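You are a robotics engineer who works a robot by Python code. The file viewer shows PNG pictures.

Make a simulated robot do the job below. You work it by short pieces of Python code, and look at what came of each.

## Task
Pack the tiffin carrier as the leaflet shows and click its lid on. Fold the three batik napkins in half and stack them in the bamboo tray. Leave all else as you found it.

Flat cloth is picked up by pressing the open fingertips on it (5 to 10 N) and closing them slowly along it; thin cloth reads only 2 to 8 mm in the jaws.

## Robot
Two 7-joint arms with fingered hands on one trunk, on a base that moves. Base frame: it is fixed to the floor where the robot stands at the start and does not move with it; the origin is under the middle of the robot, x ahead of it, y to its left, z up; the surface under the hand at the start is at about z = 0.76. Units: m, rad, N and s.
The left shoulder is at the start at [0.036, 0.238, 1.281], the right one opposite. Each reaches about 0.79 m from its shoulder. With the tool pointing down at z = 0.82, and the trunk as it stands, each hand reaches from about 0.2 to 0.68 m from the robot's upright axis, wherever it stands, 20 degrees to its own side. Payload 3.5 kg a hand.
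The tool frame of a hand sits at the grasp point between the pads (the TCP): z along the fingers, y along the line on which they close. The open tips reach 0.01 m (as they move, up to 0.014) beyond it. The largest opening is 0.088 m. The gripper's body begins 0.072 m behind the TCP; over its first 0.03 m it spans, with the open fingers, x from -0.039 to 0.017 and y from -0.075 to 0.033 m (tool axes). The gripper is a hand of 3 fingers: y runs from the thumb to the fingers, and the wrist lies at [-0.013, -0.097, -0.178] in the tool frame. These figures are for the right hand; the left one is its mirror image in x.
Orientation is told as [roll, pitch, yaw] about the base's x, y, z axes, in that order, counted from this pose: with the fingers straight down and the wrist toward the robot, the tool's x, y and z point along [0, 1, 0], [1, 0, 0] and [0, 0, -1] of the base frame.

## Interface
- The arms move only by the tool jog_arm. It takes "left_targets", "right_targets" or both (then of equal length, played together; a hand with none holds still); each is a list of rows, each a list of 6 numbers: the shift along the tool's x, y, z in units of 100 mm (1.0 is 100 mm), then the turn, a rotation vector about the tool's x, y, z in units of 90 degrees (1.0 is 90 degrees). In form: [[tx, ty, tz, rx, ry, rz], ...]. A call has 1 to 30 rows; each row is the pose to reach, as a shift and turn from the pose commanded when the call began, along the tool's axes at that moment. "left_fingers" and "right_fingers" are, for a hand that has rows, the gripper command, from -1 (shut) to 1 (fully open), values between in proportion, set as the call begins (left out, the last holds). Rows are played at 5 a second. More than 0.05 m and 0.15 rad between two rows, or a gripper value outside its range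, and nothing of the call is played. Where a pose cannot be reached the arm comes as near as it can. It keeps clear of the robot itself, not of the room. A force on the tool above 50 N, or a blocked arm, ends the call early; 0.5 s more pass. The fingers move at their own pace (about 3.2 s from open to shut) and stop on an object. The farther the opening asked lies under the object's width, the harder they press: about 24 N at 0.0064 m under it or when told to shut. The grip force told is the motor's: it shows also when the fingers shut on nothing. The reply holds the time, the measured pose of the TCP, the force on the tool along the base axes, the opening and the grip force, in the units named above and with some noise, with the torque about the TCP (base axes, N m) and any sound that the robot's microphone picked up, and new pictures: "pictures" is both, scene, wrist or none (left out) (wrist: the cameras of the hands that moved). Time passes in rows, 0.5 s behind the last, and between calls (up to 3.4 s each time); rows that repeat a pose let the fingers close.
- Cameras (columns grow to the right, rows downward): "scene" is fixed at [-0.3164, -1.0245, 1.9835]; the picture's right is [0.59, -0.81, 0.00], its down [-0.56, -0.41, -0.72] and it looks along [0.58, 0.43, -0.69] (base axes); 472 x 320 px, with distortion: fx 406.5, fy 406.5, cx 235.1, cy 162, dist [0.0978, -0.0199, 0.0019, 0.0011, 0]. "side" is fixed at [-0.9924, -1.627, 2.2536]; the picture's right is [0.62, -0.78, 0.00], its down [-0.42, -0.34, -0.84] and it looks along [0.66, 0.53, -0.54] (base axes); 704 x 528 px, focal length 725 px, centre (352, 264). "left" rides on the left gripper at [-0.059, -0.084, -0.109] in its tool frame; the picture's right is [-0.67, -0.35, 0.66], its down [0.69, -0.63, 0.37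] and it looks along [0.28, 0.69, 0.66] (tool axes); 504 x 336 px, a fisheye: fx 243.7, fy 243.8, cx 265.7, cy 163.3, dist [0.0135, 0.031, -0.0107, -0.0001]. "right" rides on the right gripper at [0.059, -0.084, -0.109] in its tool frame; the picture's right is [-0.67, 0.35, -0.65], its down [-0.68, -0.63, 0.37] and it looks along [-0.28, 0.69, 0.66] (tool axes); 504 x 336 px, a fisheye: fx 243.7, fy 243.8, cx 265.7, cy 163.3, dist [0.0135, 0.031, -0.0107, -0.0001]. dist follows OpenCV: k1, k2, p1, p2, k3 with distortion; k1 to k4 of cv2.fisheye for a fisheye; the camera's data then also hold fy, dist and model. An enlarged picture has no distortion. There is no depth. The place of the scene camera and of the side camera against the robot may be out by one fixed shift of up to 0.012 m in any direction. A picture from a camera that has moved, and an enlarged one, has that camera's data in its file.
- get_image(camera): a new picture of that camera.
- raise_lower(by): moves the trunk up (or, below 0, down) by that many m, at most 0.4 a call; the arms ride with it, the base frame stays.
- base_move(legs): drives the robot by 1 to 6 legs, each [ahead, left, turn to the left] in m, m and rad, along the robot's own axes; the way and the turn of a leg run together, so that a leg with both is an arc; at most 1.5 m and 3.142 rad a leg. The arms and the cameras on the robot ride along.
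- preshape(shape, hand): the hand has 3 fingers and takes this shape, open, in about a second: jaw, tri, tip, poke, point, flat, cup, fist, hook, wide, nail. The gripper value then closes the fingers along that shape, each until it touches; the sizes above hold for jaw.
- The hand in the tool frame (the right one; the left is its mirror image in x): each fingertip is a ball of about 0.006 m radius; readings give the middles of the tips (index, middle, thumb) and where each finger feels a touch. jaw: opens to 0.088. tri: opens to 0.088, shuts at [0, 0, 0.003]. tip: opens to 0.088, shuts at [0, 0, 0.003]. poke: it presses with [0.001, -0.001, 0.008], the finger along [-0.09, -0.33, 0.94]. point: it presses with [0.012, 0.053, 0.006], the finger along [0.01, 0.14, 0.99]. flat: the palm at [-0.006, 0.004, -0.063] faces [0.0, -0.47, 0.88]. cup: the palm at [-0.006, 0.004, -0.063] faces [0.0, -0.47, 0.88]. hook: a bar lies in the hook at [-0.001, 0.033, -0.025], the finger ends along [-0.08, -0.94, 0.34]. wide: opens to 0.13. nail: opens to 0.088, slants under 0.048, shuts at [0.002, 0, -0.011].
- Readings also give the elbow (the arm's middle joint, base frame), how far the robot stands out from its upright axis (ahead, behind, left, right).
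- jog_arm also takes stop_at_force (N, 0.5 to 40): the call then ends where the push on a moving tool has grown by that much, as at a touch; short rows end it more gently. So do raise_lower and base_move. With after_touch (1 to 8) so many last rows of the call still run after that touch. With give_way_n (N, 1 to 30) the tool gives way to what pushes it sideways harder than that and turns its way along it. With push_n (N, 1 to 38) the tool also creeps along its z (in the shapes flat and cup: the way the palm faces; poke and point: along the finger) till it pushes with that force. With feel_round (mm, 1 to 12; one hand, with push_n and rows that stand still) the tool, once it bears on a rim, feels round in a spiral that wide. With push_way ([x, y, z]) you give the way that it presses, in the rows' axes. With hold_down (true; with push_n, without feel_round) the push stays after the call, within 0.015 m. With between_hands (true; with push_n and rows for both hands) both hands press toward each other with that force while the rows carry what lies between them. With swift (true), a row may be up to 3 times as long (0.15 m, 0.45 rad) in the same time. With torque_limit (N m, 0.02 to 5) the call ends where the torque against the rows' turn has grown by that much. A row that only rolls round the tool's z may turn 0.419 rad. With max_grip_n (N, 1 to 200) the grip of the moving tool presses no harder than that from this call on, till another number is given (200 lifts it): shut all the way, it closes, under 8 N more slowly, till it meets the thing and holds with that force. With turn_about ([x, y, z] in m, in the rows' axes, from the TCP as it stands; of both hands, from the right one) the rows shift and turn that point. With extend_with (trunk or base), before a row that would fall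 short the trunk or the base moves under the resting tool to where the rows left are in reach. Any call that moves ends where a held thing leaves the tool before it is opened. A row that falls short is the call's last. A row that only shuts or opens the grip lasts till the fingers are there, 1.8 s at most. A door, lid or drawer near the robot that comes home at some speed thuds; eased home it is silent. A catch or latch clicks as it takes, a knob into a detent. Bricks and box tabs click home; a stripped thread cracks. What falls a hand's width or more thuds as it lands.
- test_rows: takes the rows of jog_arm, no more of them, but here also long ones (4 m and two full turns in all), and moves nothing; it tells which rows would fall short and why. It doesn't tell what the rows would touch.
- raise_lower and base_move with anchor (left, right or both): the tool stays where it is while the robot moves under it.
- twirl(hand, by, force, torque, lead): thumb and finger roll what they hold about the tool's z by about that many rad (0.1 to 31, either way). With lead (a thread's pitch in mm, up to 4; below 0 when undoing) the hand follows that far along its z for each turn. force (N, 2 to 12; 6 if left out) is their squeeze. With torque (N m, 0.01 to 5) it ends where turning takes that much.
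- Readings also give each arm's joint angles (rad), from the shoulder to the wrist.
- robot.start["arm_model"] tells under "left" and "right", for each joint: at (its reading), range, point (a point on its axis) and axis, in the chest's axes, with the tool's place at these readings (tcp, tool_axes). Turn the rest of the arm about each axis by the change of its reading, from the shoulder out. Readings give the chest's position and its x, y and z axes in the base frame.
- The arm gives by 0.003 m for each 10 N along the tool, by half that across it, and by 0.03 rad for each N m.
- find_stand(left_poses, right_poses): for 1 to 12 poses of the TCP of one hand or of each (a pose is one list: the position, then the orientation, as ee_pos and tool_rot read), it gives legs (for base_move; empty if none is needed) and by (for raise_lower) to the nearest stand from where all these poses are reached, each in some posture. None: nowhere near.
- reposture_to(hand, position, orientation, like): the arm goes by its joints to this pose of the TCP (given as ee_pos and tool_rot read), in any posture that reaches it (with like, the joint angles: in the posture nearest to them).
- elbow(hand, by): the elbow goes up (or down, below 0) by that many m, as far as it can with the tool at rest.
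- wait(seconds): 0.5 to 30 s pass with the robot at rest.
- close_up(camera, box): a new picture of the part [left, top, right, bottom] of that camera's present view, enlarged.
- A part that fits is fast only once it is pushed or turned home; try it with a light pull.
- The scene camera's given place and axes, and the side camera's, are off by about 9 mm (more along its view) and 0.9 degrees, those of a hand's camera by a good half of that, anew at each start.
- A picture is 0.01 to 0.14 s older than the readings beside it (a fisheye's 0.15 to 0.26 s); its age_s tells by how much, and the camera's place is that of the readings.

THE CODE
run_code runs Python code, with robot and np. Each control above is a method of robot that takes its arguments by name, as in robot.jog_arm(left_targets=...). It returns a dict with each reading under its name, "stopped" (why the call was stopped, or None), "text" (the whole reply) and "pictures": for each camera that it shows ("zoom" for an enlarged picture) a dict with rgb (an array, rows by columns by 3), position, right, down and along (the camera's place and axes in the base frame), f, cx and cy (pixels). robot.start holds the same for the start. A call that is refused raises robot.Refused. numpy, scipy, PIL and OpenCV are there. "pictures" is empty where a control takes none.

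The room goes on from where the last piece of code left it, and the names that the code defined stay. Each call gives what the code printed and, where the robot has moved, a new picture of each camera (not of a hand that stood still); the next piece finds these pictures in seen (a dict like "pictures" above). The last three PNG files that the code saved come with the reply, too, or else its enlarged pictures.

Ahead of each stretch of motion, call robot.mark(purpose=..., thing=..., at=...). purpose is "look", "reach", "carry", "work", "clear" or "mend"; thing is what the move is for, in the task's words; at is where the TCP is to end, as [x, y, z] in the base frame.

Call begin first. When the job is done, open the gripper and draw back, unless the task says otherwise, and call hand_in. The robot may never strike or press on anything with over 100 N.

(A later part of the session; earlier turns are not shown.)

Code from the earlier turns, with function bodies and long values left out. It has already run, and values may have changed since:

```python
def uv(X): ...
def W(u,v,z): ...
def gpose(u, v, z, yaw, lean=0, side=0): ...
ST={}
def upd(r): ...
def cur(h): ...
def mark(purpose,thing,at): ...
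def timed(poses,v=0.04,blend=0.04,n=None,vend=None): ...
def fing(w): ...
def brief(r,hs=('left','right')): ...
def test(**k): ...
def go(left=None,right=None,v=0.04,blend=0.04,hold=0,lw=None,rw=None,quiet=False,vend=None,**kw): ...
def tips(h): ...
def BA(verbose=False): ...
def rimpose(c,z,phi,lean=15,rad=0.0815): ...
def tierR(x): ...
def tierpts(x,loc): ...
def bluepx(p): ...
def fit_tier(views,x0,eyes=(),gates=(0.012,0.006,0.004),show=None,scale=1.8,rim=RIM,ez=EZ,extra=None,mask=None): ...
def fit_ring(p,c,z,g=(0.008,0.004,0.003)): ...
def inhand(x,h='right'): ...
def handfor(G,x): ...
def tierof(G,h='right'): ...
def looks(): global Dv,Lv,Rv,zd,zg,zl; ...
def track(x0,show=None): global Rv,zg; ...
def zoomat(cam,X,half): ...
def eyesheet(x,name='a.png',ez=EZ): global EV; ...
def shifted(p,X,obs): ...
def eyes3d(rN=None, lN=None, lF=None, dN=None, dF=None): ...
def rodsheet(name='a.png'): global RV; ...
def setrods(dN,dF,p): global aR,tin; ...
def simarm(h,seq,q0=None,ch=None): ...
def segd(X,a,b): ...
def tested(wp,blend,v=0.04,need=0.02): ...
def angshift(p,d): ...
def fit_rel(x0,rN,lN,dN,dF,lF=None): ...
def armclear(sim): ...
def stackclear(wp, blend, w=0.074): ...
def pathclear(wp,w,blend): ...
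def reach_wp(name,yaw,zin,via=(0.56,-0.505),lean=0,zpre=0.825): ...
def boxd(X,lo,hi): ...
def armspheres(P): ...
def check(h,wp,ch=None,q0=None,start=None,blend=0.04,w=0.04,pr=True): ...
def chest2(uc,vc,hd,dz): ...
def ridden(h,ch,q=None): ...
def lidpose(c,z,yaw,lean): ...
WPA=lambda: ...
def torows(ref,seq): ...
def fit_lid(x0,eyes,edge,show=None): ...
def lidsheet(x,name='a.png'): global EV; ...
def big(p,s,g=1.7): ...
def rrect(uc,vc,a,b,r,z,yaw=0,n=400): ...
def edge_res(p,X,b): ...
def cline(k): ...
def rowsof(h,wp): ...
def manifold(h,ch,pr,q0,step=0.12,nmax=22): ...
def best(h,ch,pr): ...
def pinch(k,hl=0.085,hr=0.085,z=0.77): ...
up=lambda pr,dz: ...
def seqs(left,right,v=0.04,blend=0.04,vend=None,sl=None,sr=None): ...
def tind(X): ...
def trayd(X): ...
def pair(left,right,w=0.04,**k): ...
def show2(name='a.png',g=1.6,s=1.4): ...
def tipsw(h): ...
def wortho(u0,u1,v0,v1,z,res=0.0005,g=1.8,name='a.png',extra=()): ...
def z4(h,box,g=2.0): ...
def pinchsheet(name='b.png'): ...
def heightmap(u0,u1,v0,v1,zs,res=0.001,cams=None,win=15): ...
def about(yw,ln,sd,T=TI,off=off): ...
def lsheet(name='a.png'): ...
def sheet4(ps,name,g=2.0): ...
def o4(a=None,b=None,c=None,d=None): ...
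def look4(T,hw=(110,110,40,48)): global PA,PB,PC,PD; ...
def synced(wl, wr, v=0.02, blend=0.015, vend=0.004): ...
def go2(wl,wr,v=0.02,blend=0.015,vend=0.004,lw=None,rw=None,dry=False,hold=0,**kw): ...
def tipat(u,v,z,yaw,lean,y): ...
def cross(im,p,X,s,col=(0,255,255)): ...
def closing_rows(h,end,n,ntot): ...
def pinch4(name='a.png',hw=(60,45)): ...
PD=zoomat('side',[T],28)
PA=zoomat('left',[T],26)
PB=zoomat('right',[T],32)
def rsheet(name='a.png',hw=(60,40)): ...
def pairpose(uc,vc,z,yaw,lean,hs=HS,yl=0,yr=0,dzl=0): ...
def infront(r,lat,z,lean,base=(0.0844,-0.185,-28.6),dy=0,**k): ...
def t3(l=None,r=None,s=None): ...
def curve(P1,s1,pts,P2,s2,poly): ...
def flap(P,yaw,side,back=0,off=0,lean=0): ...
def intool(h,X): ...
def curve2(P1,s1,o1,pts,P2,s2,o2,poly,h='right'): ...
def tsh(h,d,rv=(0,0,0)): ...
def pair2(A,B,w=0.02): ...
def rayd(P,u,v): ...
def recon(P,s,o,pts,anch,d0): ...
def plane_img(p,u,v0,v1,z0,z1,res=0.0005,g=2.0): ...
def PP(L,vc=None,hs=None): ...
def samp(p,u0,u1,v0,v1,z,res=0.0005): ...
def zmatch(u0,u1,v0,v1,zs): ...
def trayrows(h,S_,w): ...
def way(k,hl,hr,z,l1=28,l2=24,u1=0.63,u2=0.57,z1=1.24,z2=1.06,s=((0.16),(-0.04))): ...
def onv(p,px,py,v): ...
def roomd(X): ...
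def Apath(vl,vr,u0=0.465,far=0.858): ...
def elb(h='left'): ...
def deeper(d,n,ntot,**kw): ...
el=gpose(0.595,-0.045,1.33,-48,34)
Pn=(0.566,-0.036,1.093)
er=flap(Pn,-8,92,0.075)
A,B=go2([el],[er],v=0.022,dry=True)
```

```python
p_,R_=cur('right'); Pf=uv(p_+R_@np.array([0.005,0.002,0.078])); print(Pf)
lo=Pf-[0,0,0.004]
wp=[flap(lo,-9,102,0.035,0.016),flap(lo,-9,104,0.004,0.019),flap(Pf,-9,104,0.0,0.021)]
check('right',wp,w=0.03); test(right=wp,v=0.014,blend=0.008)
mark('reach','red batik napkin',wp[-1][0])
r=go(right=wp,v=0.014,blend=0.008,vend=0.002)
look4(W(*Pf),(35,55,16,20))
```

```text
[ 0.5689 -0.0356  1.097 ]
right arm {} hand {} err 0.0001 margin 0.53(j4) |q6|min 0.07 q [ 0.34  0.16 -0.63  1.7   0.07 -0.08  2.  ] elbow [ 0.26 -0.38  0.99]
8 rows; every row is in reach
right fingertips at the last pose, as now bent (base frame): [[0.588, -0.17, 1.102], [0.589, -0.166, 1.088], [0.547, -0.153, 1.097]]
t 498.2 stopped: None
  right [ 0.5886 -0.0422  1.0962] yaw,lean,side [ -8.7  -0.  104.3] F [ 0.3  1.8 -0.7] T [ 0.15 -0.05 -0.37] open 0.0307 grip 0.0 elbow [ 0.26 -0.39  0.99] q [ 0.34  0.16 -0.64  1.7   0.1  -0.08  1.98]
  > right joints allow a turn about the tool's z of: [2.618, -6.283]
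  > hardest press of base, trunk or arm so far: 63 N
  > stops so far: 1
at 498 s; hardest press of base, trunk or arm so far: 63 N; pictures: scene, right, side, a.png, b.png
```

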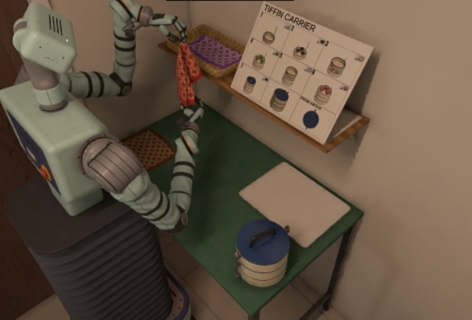

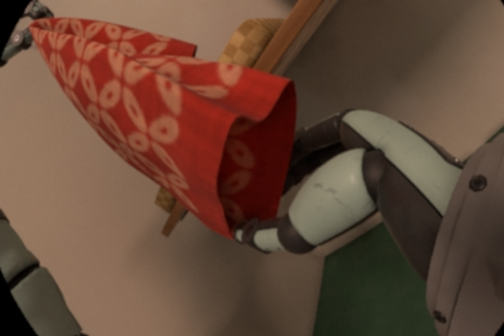

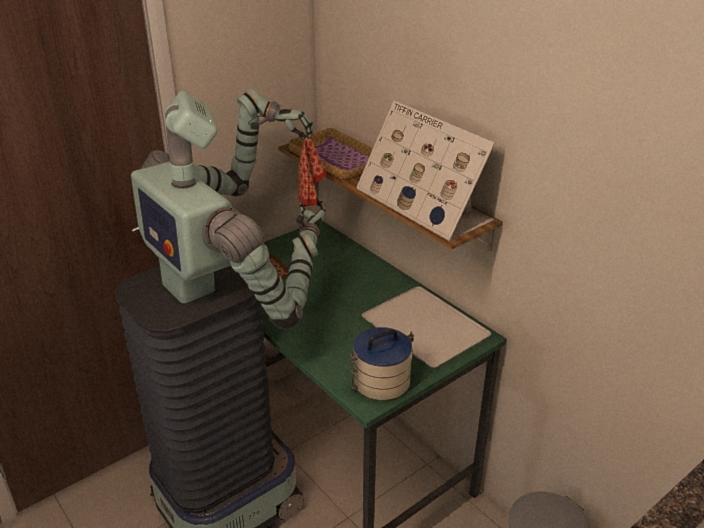

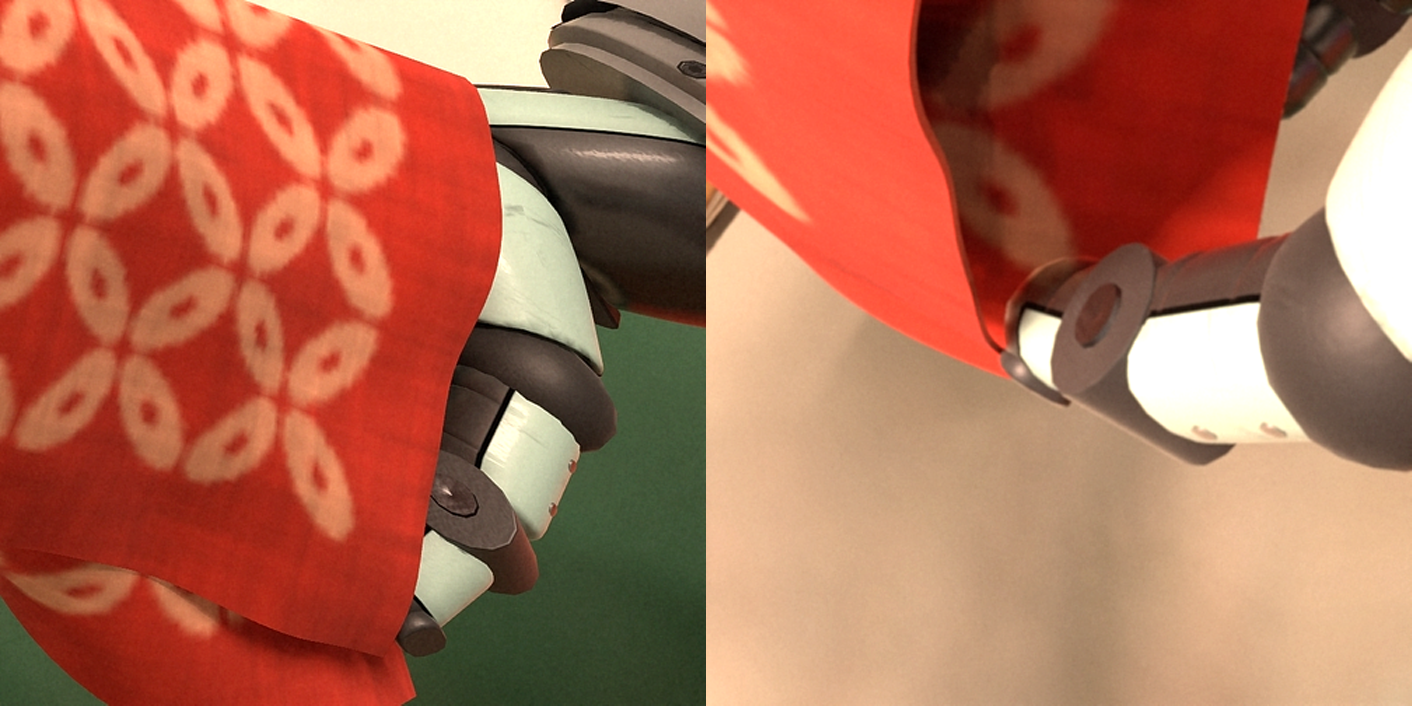

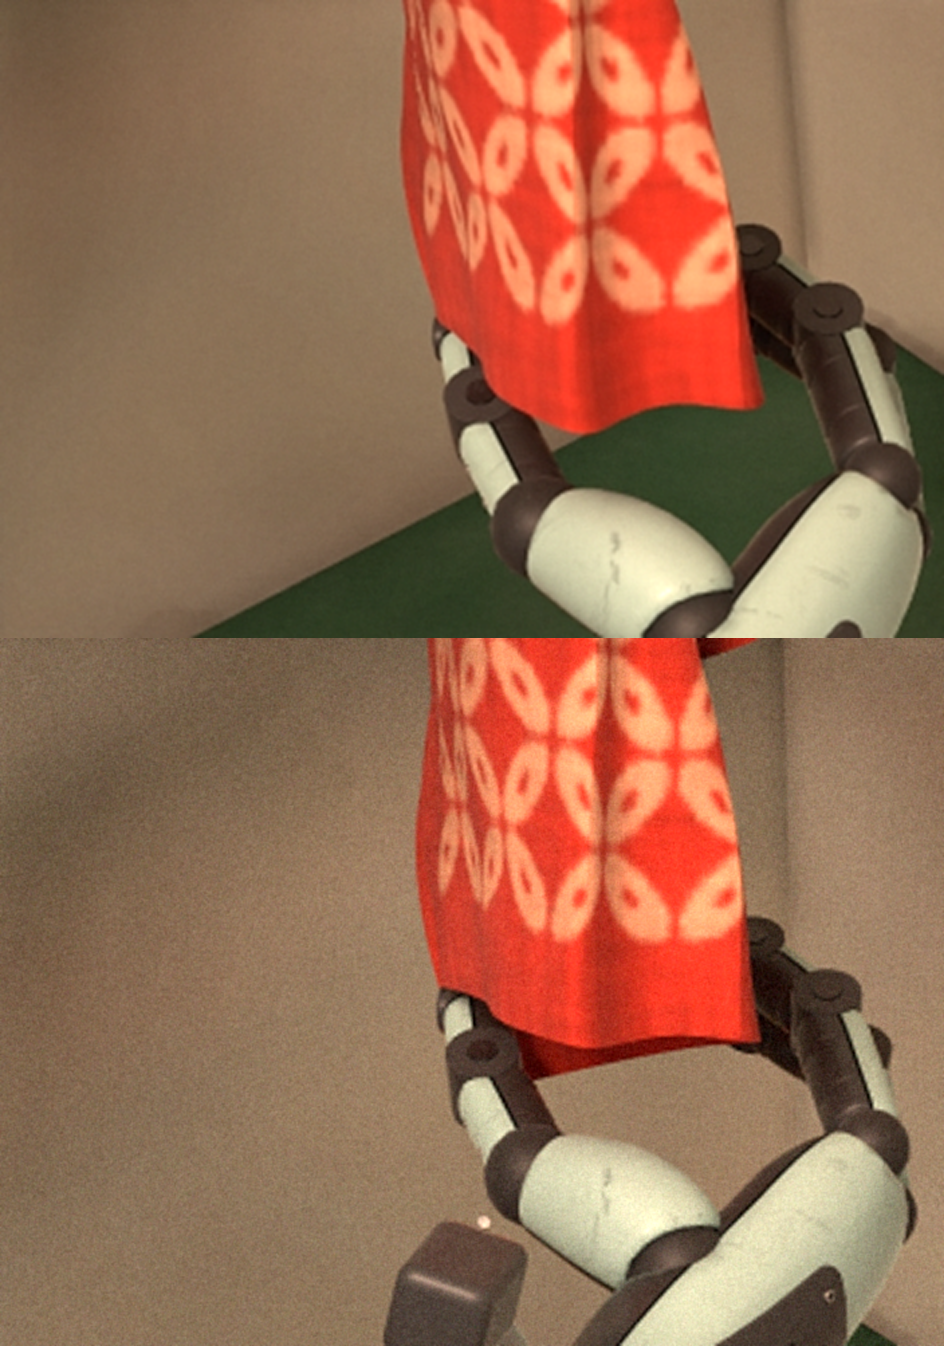

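```python
e=tsh('right',[0.001,-0.007,0.001])
mark('work','red batik napkin',e[0])
r=upd(robot.jog_arm(right_targets=torows(cur('right'),closing_rows('right',e,5,7)),right_fingers=-1,max_grip_n=12)); brief(r)
look4(e[0],(35,55,16,20)); print(ST['right_fingertips'])
```

```text
t 500.2 stopped: None
  left [ 0.5957 -0.0446  1.3299] yaw,lean,side [-47.8  34.2  -0.1] F [ 0.2  0.6 -1.7] T [-0.12 -0.14  0.01] open 0.0015 grip 12.4 elbow [0.43 0.14 1.15] q [ 1.03  0.26  0.13  2.05  1.6  -2.12  0.77]
  right [ 0.5819 -0.0407  1.0979] yaw,lean,side [ -8.7  -0.  104.3] F [ 2.2  0.8 -0.2] T [ 0.05 -0.2  -0.14] open 0.0 grip 12.1 elbow [ 0.25 -0.39  0.99] q [ 0.32  0.15 -0.64  1.73  0.09 -0.09  1.97]
  > left_mean force: [0.34, 0.46, -1.66]
  > right_mean force: [2.22, 0.57, -0.41]
  > right joints allow a turn about the tool's z of: [2.618, -6.283]
  > hardest press of base, trunk or arm so far: 63 N
  > stops so far: 1
[[0.0066, 0.0021, 0.004], [-0.0101, 0.0003, 0.0044], [0.0002, -0.0063, 0.0038]]
at 502 s; hardest press of base, trunk or arm so far: 63 N; pictures: scene, right, side, a.png, b.png
```

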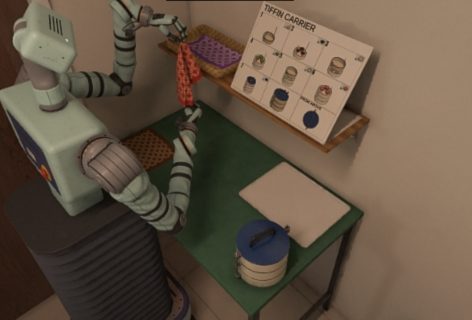

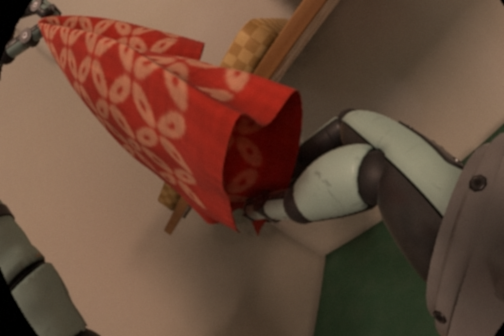

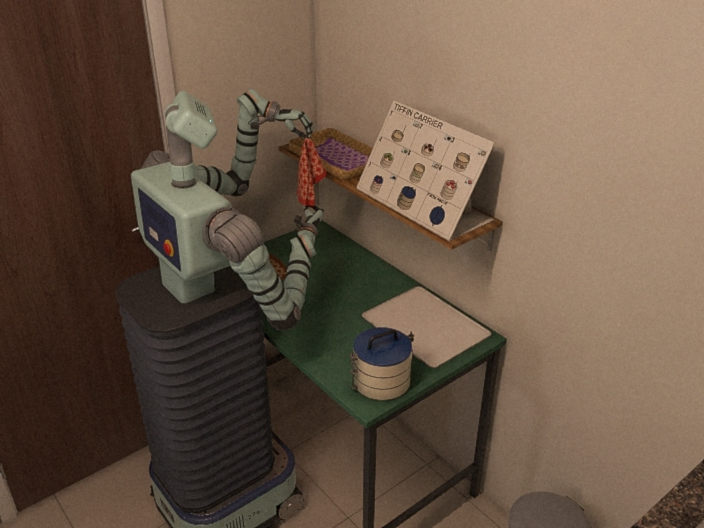

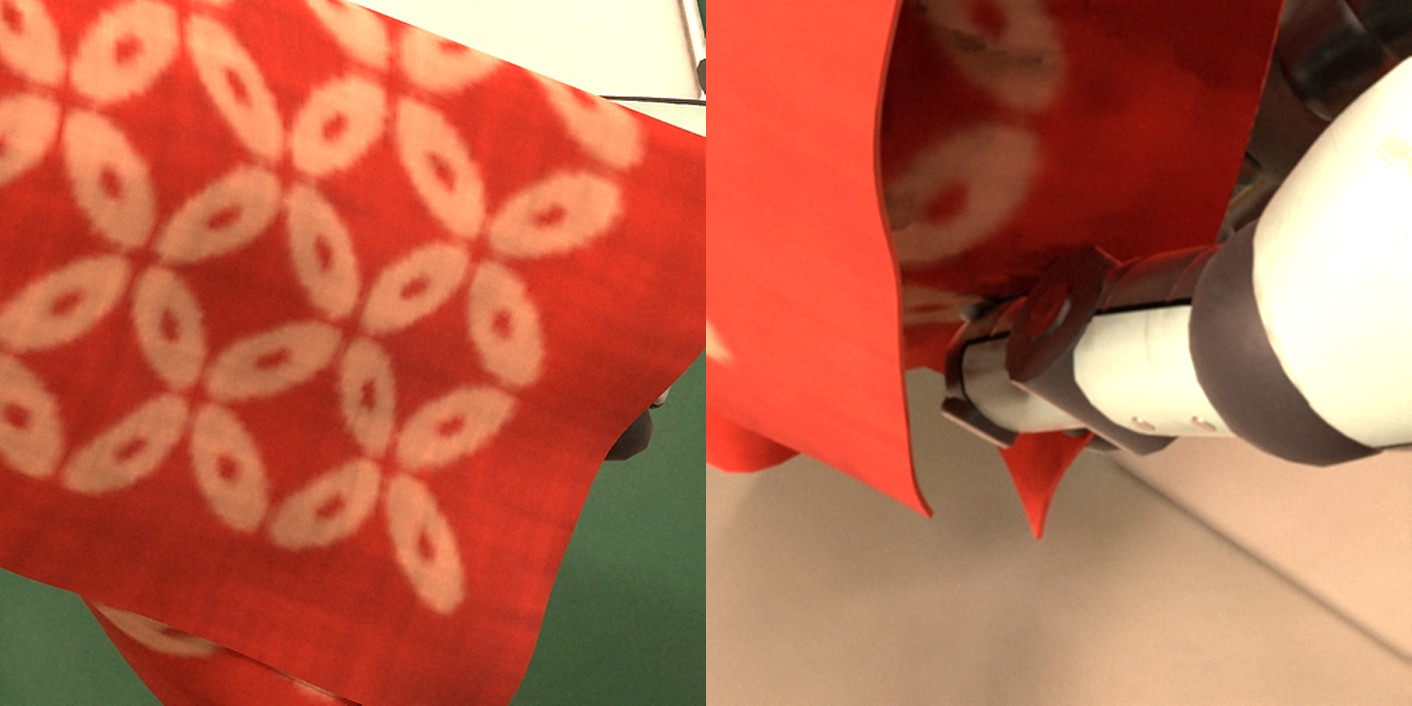

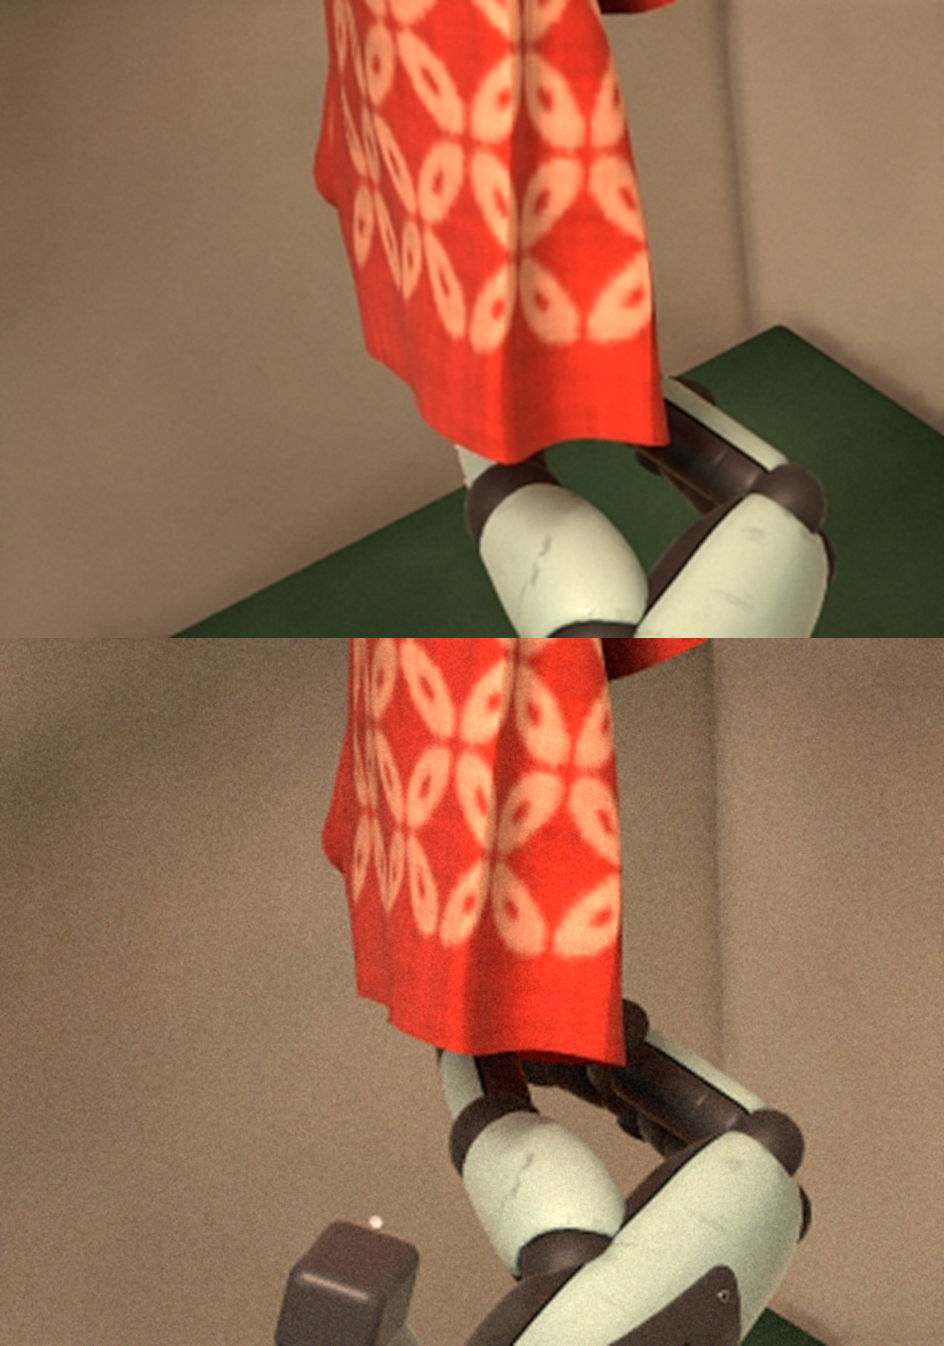

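```python
wr=[gpose(0.582,-0.13,1.13,-10,3,78),gpose(0.585,-0.20,1.21,-12,12,40),gpose(0.59,-0.20,1.30,-15,26,2)]
wl=[gpose(0.595,-0.035,1.31,-40,32,-3),gpose(0.595,-0.02,1.26,-28,28,-10),gpose(0.59,-0.035,1.19,-18,18,-25)]
A,B=go2(wl,wr,v=0.028,dry=True); pair2(A,B,0.0)
ql=check('left',wl,w=0)[0]; qr=check('right',wr,w=0)[0]
for yaw,side in [(-15,-15),(-15,-30),(-15,-45),(-45,-15),(-60,-10),(-60,10)]:
    print(yaw,side,end=' '); check('right',[gpose(0.59,-0.19,1.31,yaw,30,side)],q0=qr,start=wr[-1],w=0)
for yaw in (-30,0,30,50):
    print('L',yaw,end=' '); check('left',[gpose(0.56,-0.06,1.14,(yaw-18)/2,8,-45),flap((0.57,-0.15,1.10),yaw,-61,0)],q0=ql,start=wl[-1],w=0.03)
```

```text
25 rows; span 0.175 0.23
every row is in reach
hand gap [0.205 0.199 0.191 0.185 0.182 0.18  0.173 0.165 0.159 0.155 0.153 0.154 0.157 0.158 0.153 0.146 0.135 0.124 0.116 0.11  0.106 0.103 0.101 0.1   0.1  ]
left arm {} hand {} err 0.0001 margin 0.35(j4) |q6|min 2.12 q [ 0.69  0.16  0.04  2.14  1.37 -2.12  1.11] elbow [0.36 0.14 1.05]
right arm {} hand {} err 0.0001 margin 0.22(j4) |q6|min 0.12 q [ 1.74  0.83 -1.1   2.1   1.78 -2.46  2.63] elbow [ 0.43 -0.46  1.38]
-15 -15 right arm {} hand {} err 0.0001 margin 0.21(j7) |q6|min 2.48 q [ 2.03  0.69 -1.41  1.93  2.06 -2.64  2.79] elbow [ 0.42 -0.4   1.44]
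-15 -30 right arm {} hand {} err 0.0001 margin 0.16(j6) |q6|min 2.48 q [ 2.19  0.55 -1.63  1.76  2.28 -2.71  2.79] elbow [ 0.41 -0.35  1.47]
-15 -45 right arm {} hand {} err 0.0001 margin 0.10(j6) |q6|min 2.48 q [ 2.3   0.39 -1.83  1.58  2.47 -2.77  2.73] elbow [ 0.39 -0.29  1.48]
-45 -15 right arm {} hand {} err 0.0001 margin 0.01(j7) |q6|min 2.48 q [ 2.37  0.4  -1.89  1.5   2.55 -2.55  2.99] elbow [ 0.38 -0.29  1.5 ]
-60 -10 right arm {} hand {} err 0.0002 margin 0.01(j7) |q6|min 2.39 q [ 2.47  0.26 -2.11  1.32  2.74 -2.44  2.99] elbow [ 0.36 -0.25  1.51]
-60 10 right arm {} hand {} err 0.0009 margin 0.01(j7) |q6|min 1.90 q [ 2.65  0.35 -2.2   1.66  2.37 -1.9   2.99] elbow [ 0.31 -0.26  1.55]
L -30 left arm {'shelf': 0.068} hand {'shelf': 0.047} err 0.0001 margin 0.31(j2) |q6|min 1.92 q [ 0.59 -0.1   0.06  1.68  1.61 -1.92  0.99] elbow [0.32 0.07 1.03]
L 0 left arm {} hand {} err 0.0 margin 0.14(j2) |q6|min 1.65 q [ 0.32 -0.26 -0.08  2.04  0.95 -1.65  1.17] elbow [0.25 0.03 1.  ]
L 30 left arm {} hand {} err 0.0001 margin 0.10(j2) |q6|min 1.40 q [ 0.15 -0.3  -0.43  2.16  0.12 -1.4   1.61] elbow [0.19 0.02 0.99]
L 50 left arm {} hand {} err 0.0001 margin 0.08(j2) |q6|min 1.52 q [ 0.16 -0.32 -0.64  2.07 -0.35 -1.52  2.11] elbow [0.19 0.01 1.  ]
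at 502 s; hardest press of base, trunk or arm so far: 63 N; pictures: scene, side
```

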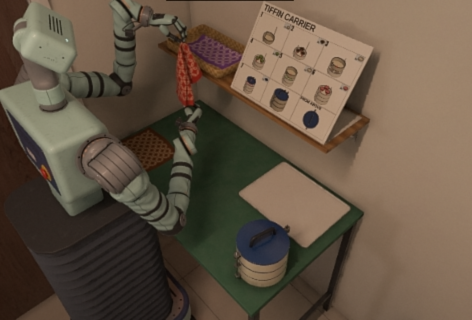

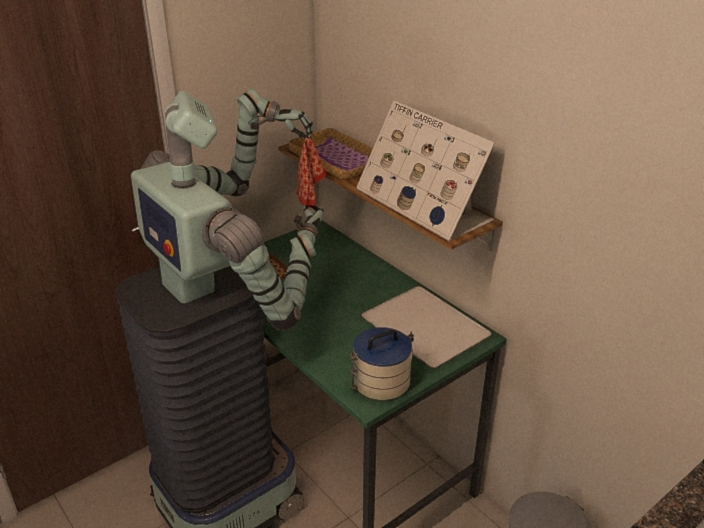

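```python
mark('mend','red batik napkin',wr[-1][0])
r=go2(wl,wr,v=0.028,vend=0.004); elb()
look4(W(0.585,-0.12,1.17),(130,130,40,50))
```

```text
t 507.3 stopped: None
  left [ 0.59   -0.0349  1.1901] yaw,lean,side [-18.2  18.2 -24.9] F [-0.2  1.1 -1. ] T [-0.1  -0.13  0.  ] open 0.0015 grip 11.8 elbow [0.36 0.16 1.06] q [ 0.68  0.23  0.01  2.15  1.39 -2.06  1.13]
  right [ 0.5896 -0.1999  1.3002] yaw,lean,side [-15.4  26.    2. ] F [ 1.9  1.5 -2.8] T [-0.18 -0.13 -0.2 ] open 0.0 grip 11.3 elbow [ 0.42 -0.46  1.4 ] q [ 1.81  0.84 -1.18  2.09  1.79 -2.4   2.64]
  > left joints allow a turn about the tool's z of: [2.269, -0.698]
  > right joints allow a turn about the tool's z of: [1.222, -2.793]
  > hardest press of base, trunk or arm so far: 63 N
  > stops so far: 1
left elbow [0.358 0.161 1.058] {'handle': 0.086, 'frame': 0.082}
at 508 s; hardest press of base, trunk or arm so far: 63 N; pictures: scene, right, left, side, a.png, b.png
```

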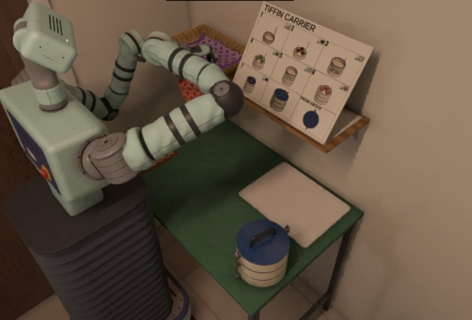

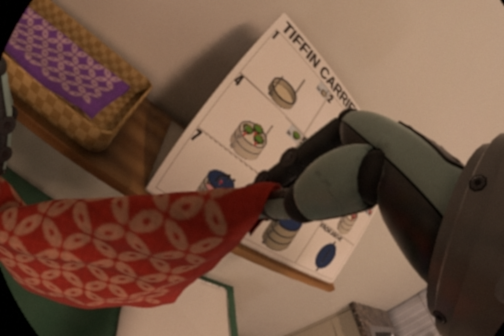

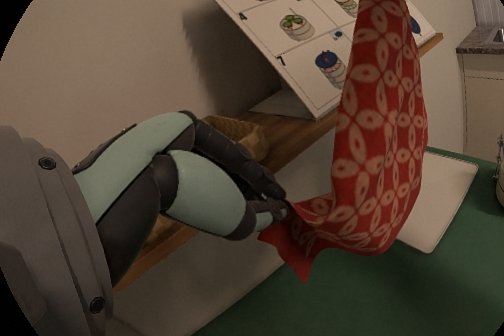

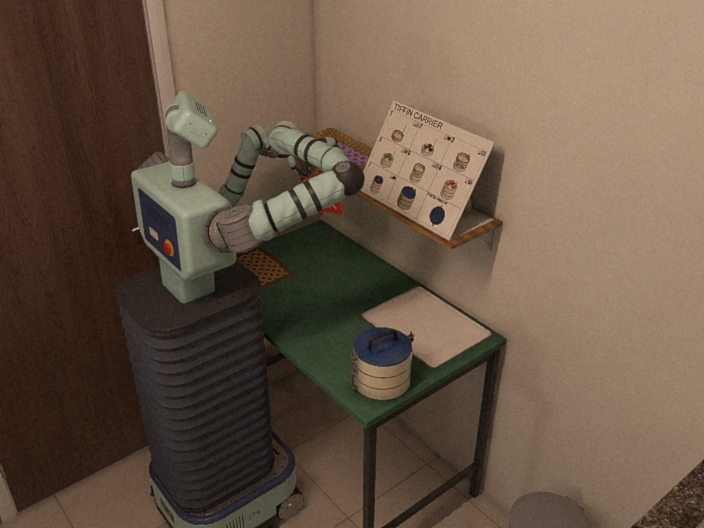

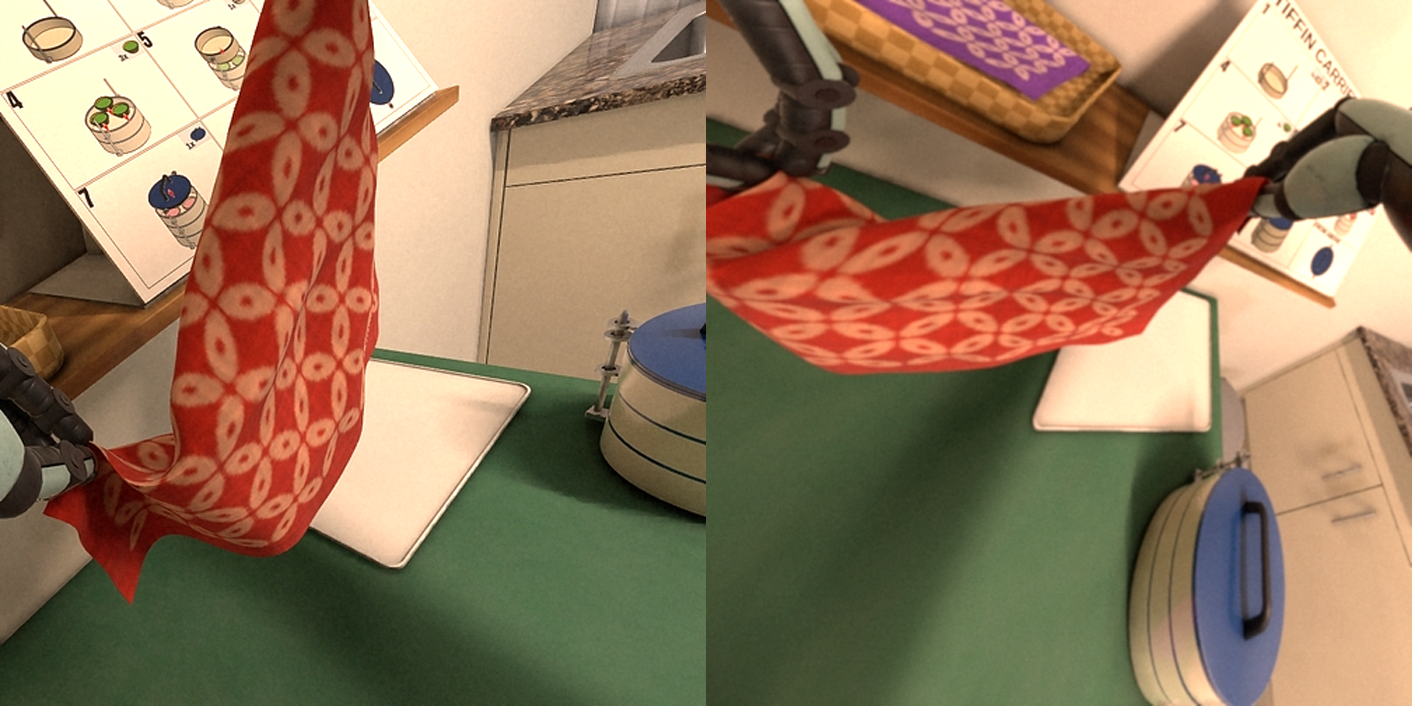

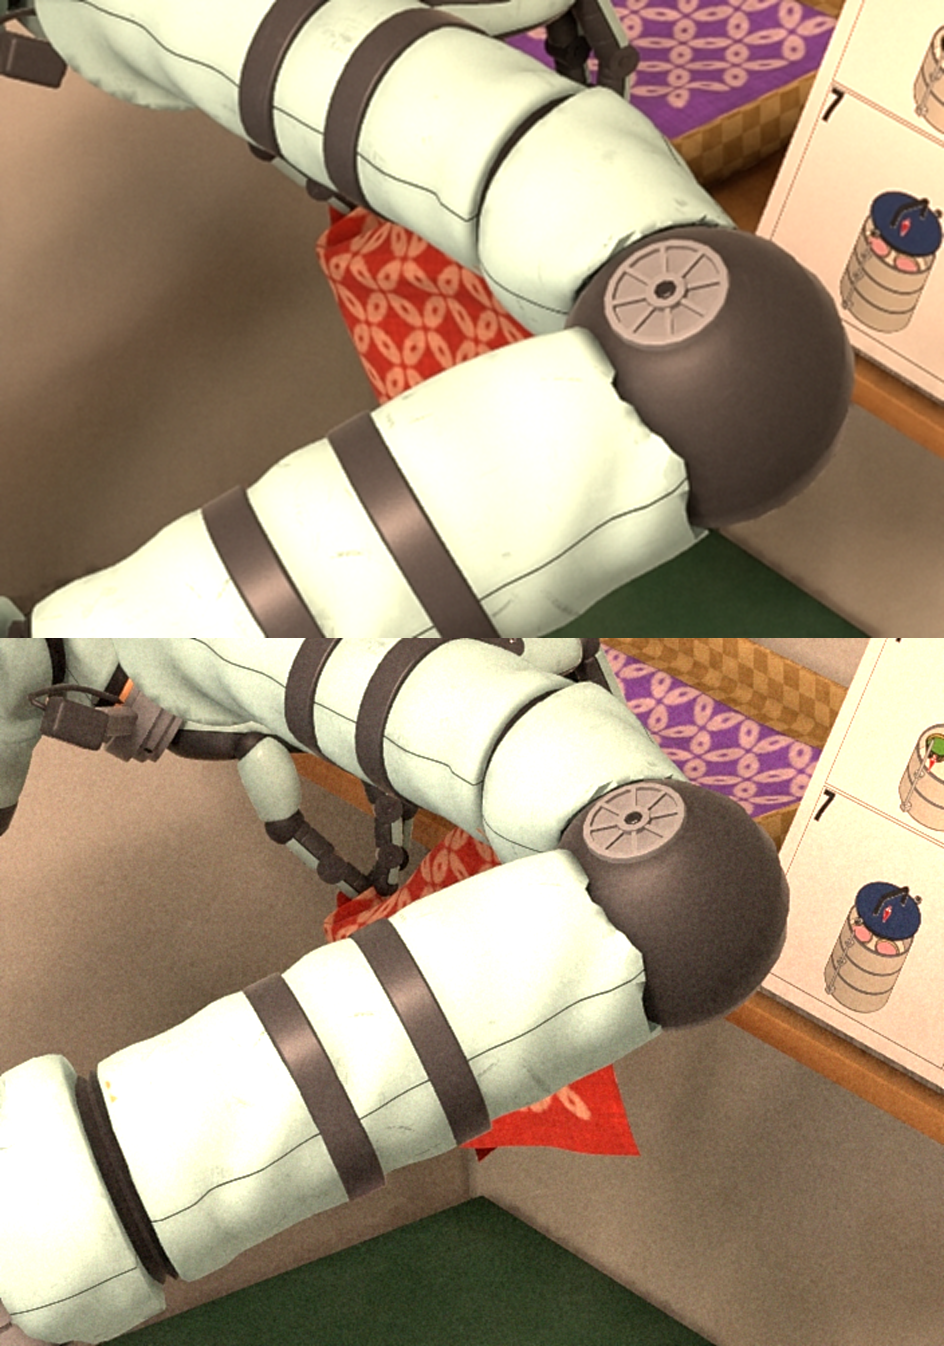

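```python
qr=np.array(ST['right_joint angles']); ql=np.array(ST['left_joint angles'])
for P0 in [(0.55,-0.20,1.27),(0.52,-0.26,1.25),(0.50,-0.20,1.25),(0.56,-0.28,1.25)]:
    for yaw in (105,125):
        wp=[gpose(*(np.array([0.59,-0.2,1.3])*(1-t)+np.array(P0)*t),-15+(yaw+15)*t,26*(1-t),-22*t) for t in (0.25,0.5,0.75,1)]
        print(P0,yaw,end=' '); check('right',wp,w=0)
    for ty in (-65,-45):
        Pc=(P0[0]+0.03,P0[1]+0.04,P0[2]-0.19)
        print('     taker',ty,end=' '); check('left',[flap(Pc,ty,-60,0.07),flap(Pc,ty,-60,0)],w=0.03)
```

```text
(0.55, -0.2, 1.27) 105 right arm {} hand {} err 0.0 margin 0.36(j4) |q6|min 1.71 q [ 1.23  0.79 -0.44  1.86  2.29 -1.88 -0.11] elbow [ 0.42 -0.5   1.25]
(0.55, -0.2, 1.27) 125 right arm {'board': 0.079} hand {} err 0.0 margin 0.31(j5) |q6|min 1.64 q [ 1.26  0.74 -0.45  1.69  2.56 -2.03 -0.4 ] elbow [ 0.43 -0.49  1.26]
     taker -65 left arm {'shelf': -0.05} hand {'shelf': -0.042, 'board': 0.026} err 0.0002 margin 0.39(j4) |q6|min 2.03 q [ 1.01  0.02 -0.01  0.88  2.13 -2.22  0.61] elbow [0.41 0.07 1.12]
     taker -45 left arm {'shelf': -0.011} hand {'shelf': -0.01} err 0.0001 margin 0.39(j4) |q6|min 1.96 q [ 0.75 -0.01  0.01  1.34  1.83 -1.96  0.78] elbow [0.36 0.09 1.06]
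(0.52, -0.26, 1.25) 105 right arm {} hand {} err 0.0001 margin 0.30(j4) |q6|min 1.66 q [ 1.05  0.97 -0.32  2.01  2.38 -1.85 -0.17] elbow [ 0.38 -0.56  1.24]
(0.52, -0.26, 1.25) 125 right arm {} hand {} err 0.0 margin 0.21(j5) |q6|min 1.61 q [ 1.09  0.92 -0.36  1.86  2.65 -2.02 -0.44] elbow [ 0.39 -0.54  1.24]
     taker -65 left arm {'shelf': -0.05, 'board': 0.062} hand {'shelf': -0.042, 'board': 0.011} err 0.0001 margin 0.30(j2) |q6|min 2.01 q [ 0.94 -0.1  -0.06  0.94  1.97 -2.08  0.56] elbow [0.39 0.04 1.11]
     taker -45 left arm {'shelf': 0.008} hand {'shelf': 0.015, 'board': 0.04} err 0.0001 margin 0.26(j2) |q6|min 1.85 q [ 0.68 -0.14 -0.07  1.38  1.66 -1.85  0.74] elbow [0.34 0.05 1.05]
(0.5, -0.2, 1.25) 105 right arm {} hand {} err 0.0 margin 0.30(j4) |q6|min 1.71 q [ 1.15  0.83 -0.41  2.08  2.26 -1.82  0.01] elbow [ 0.41 -0.52  1.24]
(0.5, -0.2, 1.25) 125 right arm {} hand {} err 0.0 margin 0.30(j4) |q6|min 1.64 q [ 1.16  0.79 -0.42  1.93  2.52 -1.94 -0.32] elbow [ 0.41 -0.51  1.24]
     taker -65 left arm {'shelf': -0.04} hand {'shelf': -0.032} err 0.0001 margin 0.39(j4) |q6|min 2.03 q [ 0.79  0.03 -0.13  1.21  2.15 -2.19  0.73] elbow [0.37 0.09 1.07]
     taker -45 left arm {'shelf': 0.027} hand {'shelf': 0.035} err 0.0001 margin 0.38(j2) |q6|min 1.97 q [ 0.57 -0.02 -0.07  1.57  1.82 -1.97  0.84] elbow [0.32 0.09 1.03]
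(0.56, -0.28, 1.25) 105 right arm {} hand {} err 0.0001 margin 0.33(j4) |q6|min 1.63 q [ 1.08  0.97 -0.35  1.84  2.4  -1.88 -0.3 ] elbow [ 0.38 -0.56  1.24]
(0.56, -0.28, 1.25) 125 right arm {'board': 0.069} hand {} err 0.0001 margin 0.18(j5) |q6|min 1.58 q [ 1.14  0.92 -0.4   1.67  2.68 -2.09 -0.55] elbow [ 0.4  -0.54  1.25]
     taker -65 left arm {'shelf': -0.05, 'board': 0.037} hand {'shelf': -0.042, 'board': -0.008} err 0.018 margin 0.16(j4) |q6|min 1.94 q [ 1.36 -0.14  0.5   0.19  1.47 -1.94  0.11] elbow [0.44 0.01 1.21]
     taker -45 left arm {'shelf': -0.031, 'board': 0.076} hand {'shelf': -0.023, 'board': 0.011} err 0.0001 margin 0.25(j2) |q6|min 1.76 q [ 0.85 -0.15 -0.    1.1   1.62 -1.76  0.59] elbow [0.37 0.04 1.08]
at 508 s; hardest press of base, trunk or arm so far: 63 N; pictures: none, as the robot has not moved
```

```python
P0=np.array([0.49,-0.22,1.19]); Ps=np.array([0.59,-0.2,1.3])
wr=[gpose(*(Ps*(1-t)+P0*t),-15+(120+15)*t,26*(1-t),2-24*t) for t in (0.2,0.45,0.72,1)]
wl=[tsh('left',[0.0,0,-0.04]),gpose(0.565,-0.02,1.16,-24,12,-38),gpose(0.545,-0.045,1.10,-32,5,-50),gpose(0.535,-0.075,1.04,-40,0,-60)]
A,B=go2(wl,wr,v=0.033,vend=0.004,dry=True); pair2(A,B,0.03)
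ql=check('left',wl,w=0.03)[0]; check('right',wr,w=0)
for ty in (-70,-55,-40):
    Pc=(0.52,-0.18,0.99); print(ty,end=' '); check('left',[flap(Pc,ty,-62,0.06),flap(Pc,ty,-62,0)],q0=ql,start=wl[-1],w=0.03)
```

```text
27 rows; span 0.195 0.213
every row is in reach
hand gap [0.101 0.105 0.115 0.128 0.144 0.162 0.162 0.163 0.164 0.166 0.167 0.166 0.165 0.165 0.165 0.166 0.167 0.168 0.169 0.17  0.171 0.173 0.174 0.175 0.176 0.177 0.177]
left arm {'handle': 0.06, 'frame': 0.064, 'shelf': 0.073} hand {} err 0.0001 margin 0.36(j4) |q6|min 2.02 q [ 0.46  0.09  0.05  1.64  1.93 -2.04  0.83] elbow [0.3  0.13 1.01]
right arm {} hand {} err 0.0001 margin 0.26(j4) |q6|min 1.54 q [ 0.97  0.89 -0.44  2.09  2.35 -1.77 -0.4 ] elbow [ 0.38 -0.55  1.2 ]
-70 left arm {'handle': 0.078, 'shelf': -0.006} hand {'shelf': 0.002} err 0.0001 margin 0.32(j2) |q6|min 2.04 q [ 0.81 -0.08 -0.07  0.9   2.04 -2.2   0.46] elbow [0.37 0.06 1.07]
-55 left arm {'handle': 0.079, 'shelf': 0.022} hand {'shelf': 0.03} err 0.0002 margin 0.30(j2) |q6|min 2.02 q [ 0.6  -0.1  -0.04  1.24  1.84 -2.02  0.56] elbow [0.32 0.07 1.03]
-40 left arm {'handle': 0.079, 'shelf': 0.063} hand {} err 0.0001 margin 0.23(j2) |q6|min 1.86 q [ 0.42 -0.17 -0.01  1.5   1.61 -1.86  0.62] elbow [0.27 0.06 1.01]
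at 508 s; hardest press of base, trunk or arm so far: 63 N; pictures: scene, side
```

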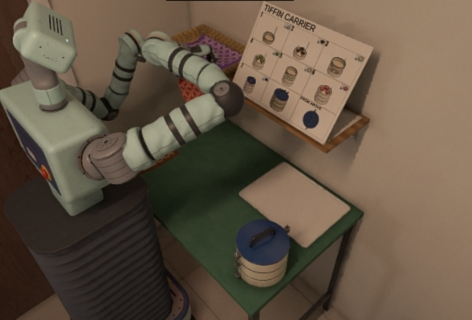

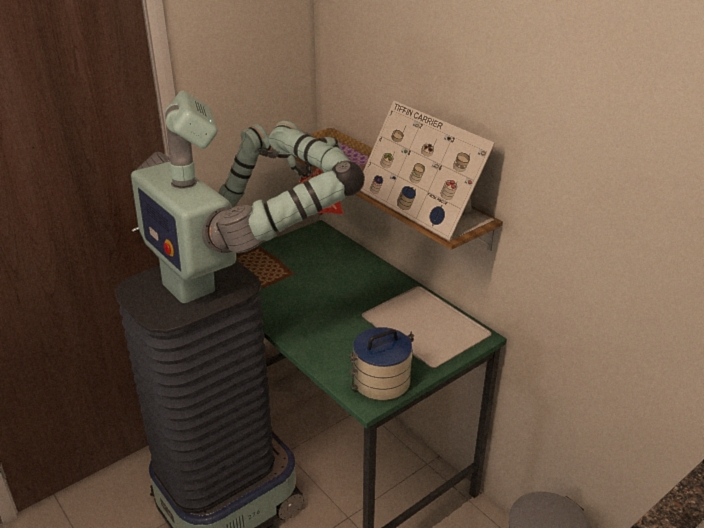

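```python
S_=timed([cur('left'),wl[0],gpose(0.565,-0.025,1.15,-24,12,-40)],0.02,0.015,vend=0.004); S_=[cur('left')]*2+S_
mark('clear','red batik napkin',S_[-1][0])
r=upd(robot.jog_arm(left_targets=torows(cur('left'),S_),left_fingers=fing(0.032))); brief(r); elb()
look4(W(0.59,-0.19,1.12),(110,130,40,45))
```

```text
t 511.9 stopped: None
  left [ 0.5641 -0.0251  1.1501] yaw,lean,side [-24.   11.9 -39.8] F [-1.3  3.5 -0.6] T [-0.18 -0.21  0.01] open 0.0314 grip 0.0 elbow [0.32 0.17 1.03] q [ 0.55  0.22  0.12  2.06  1.69 -2.02  1.05]
  right [ 0.5898 -0.1998  1.3002] yaw,lean,side [-15.3  25.9   2. ] F [ 1.2  1.1 -2.2] T [-0.18 -0.15 -0.12] open 0.0 grip 12.0 elbow [ 0.42 -0.46  1.4 ] q [ 1.81  0.84 -1.17  2.09  1.79 -2.4   2.64]
  > left joints allow a turn about the tool's z of: [1.745, -2.269]
  > hardest press of base, trunk or arm so far: 63 N
  > stops so far: 1
left elbow [0.325 0.168 1.033] {'handle': 0.061, 'frame': 0.075}
at 513 s; hardest press of base, trunk or arm so far: 63 N; pictures: scene, left, side, a.png, b.png
```

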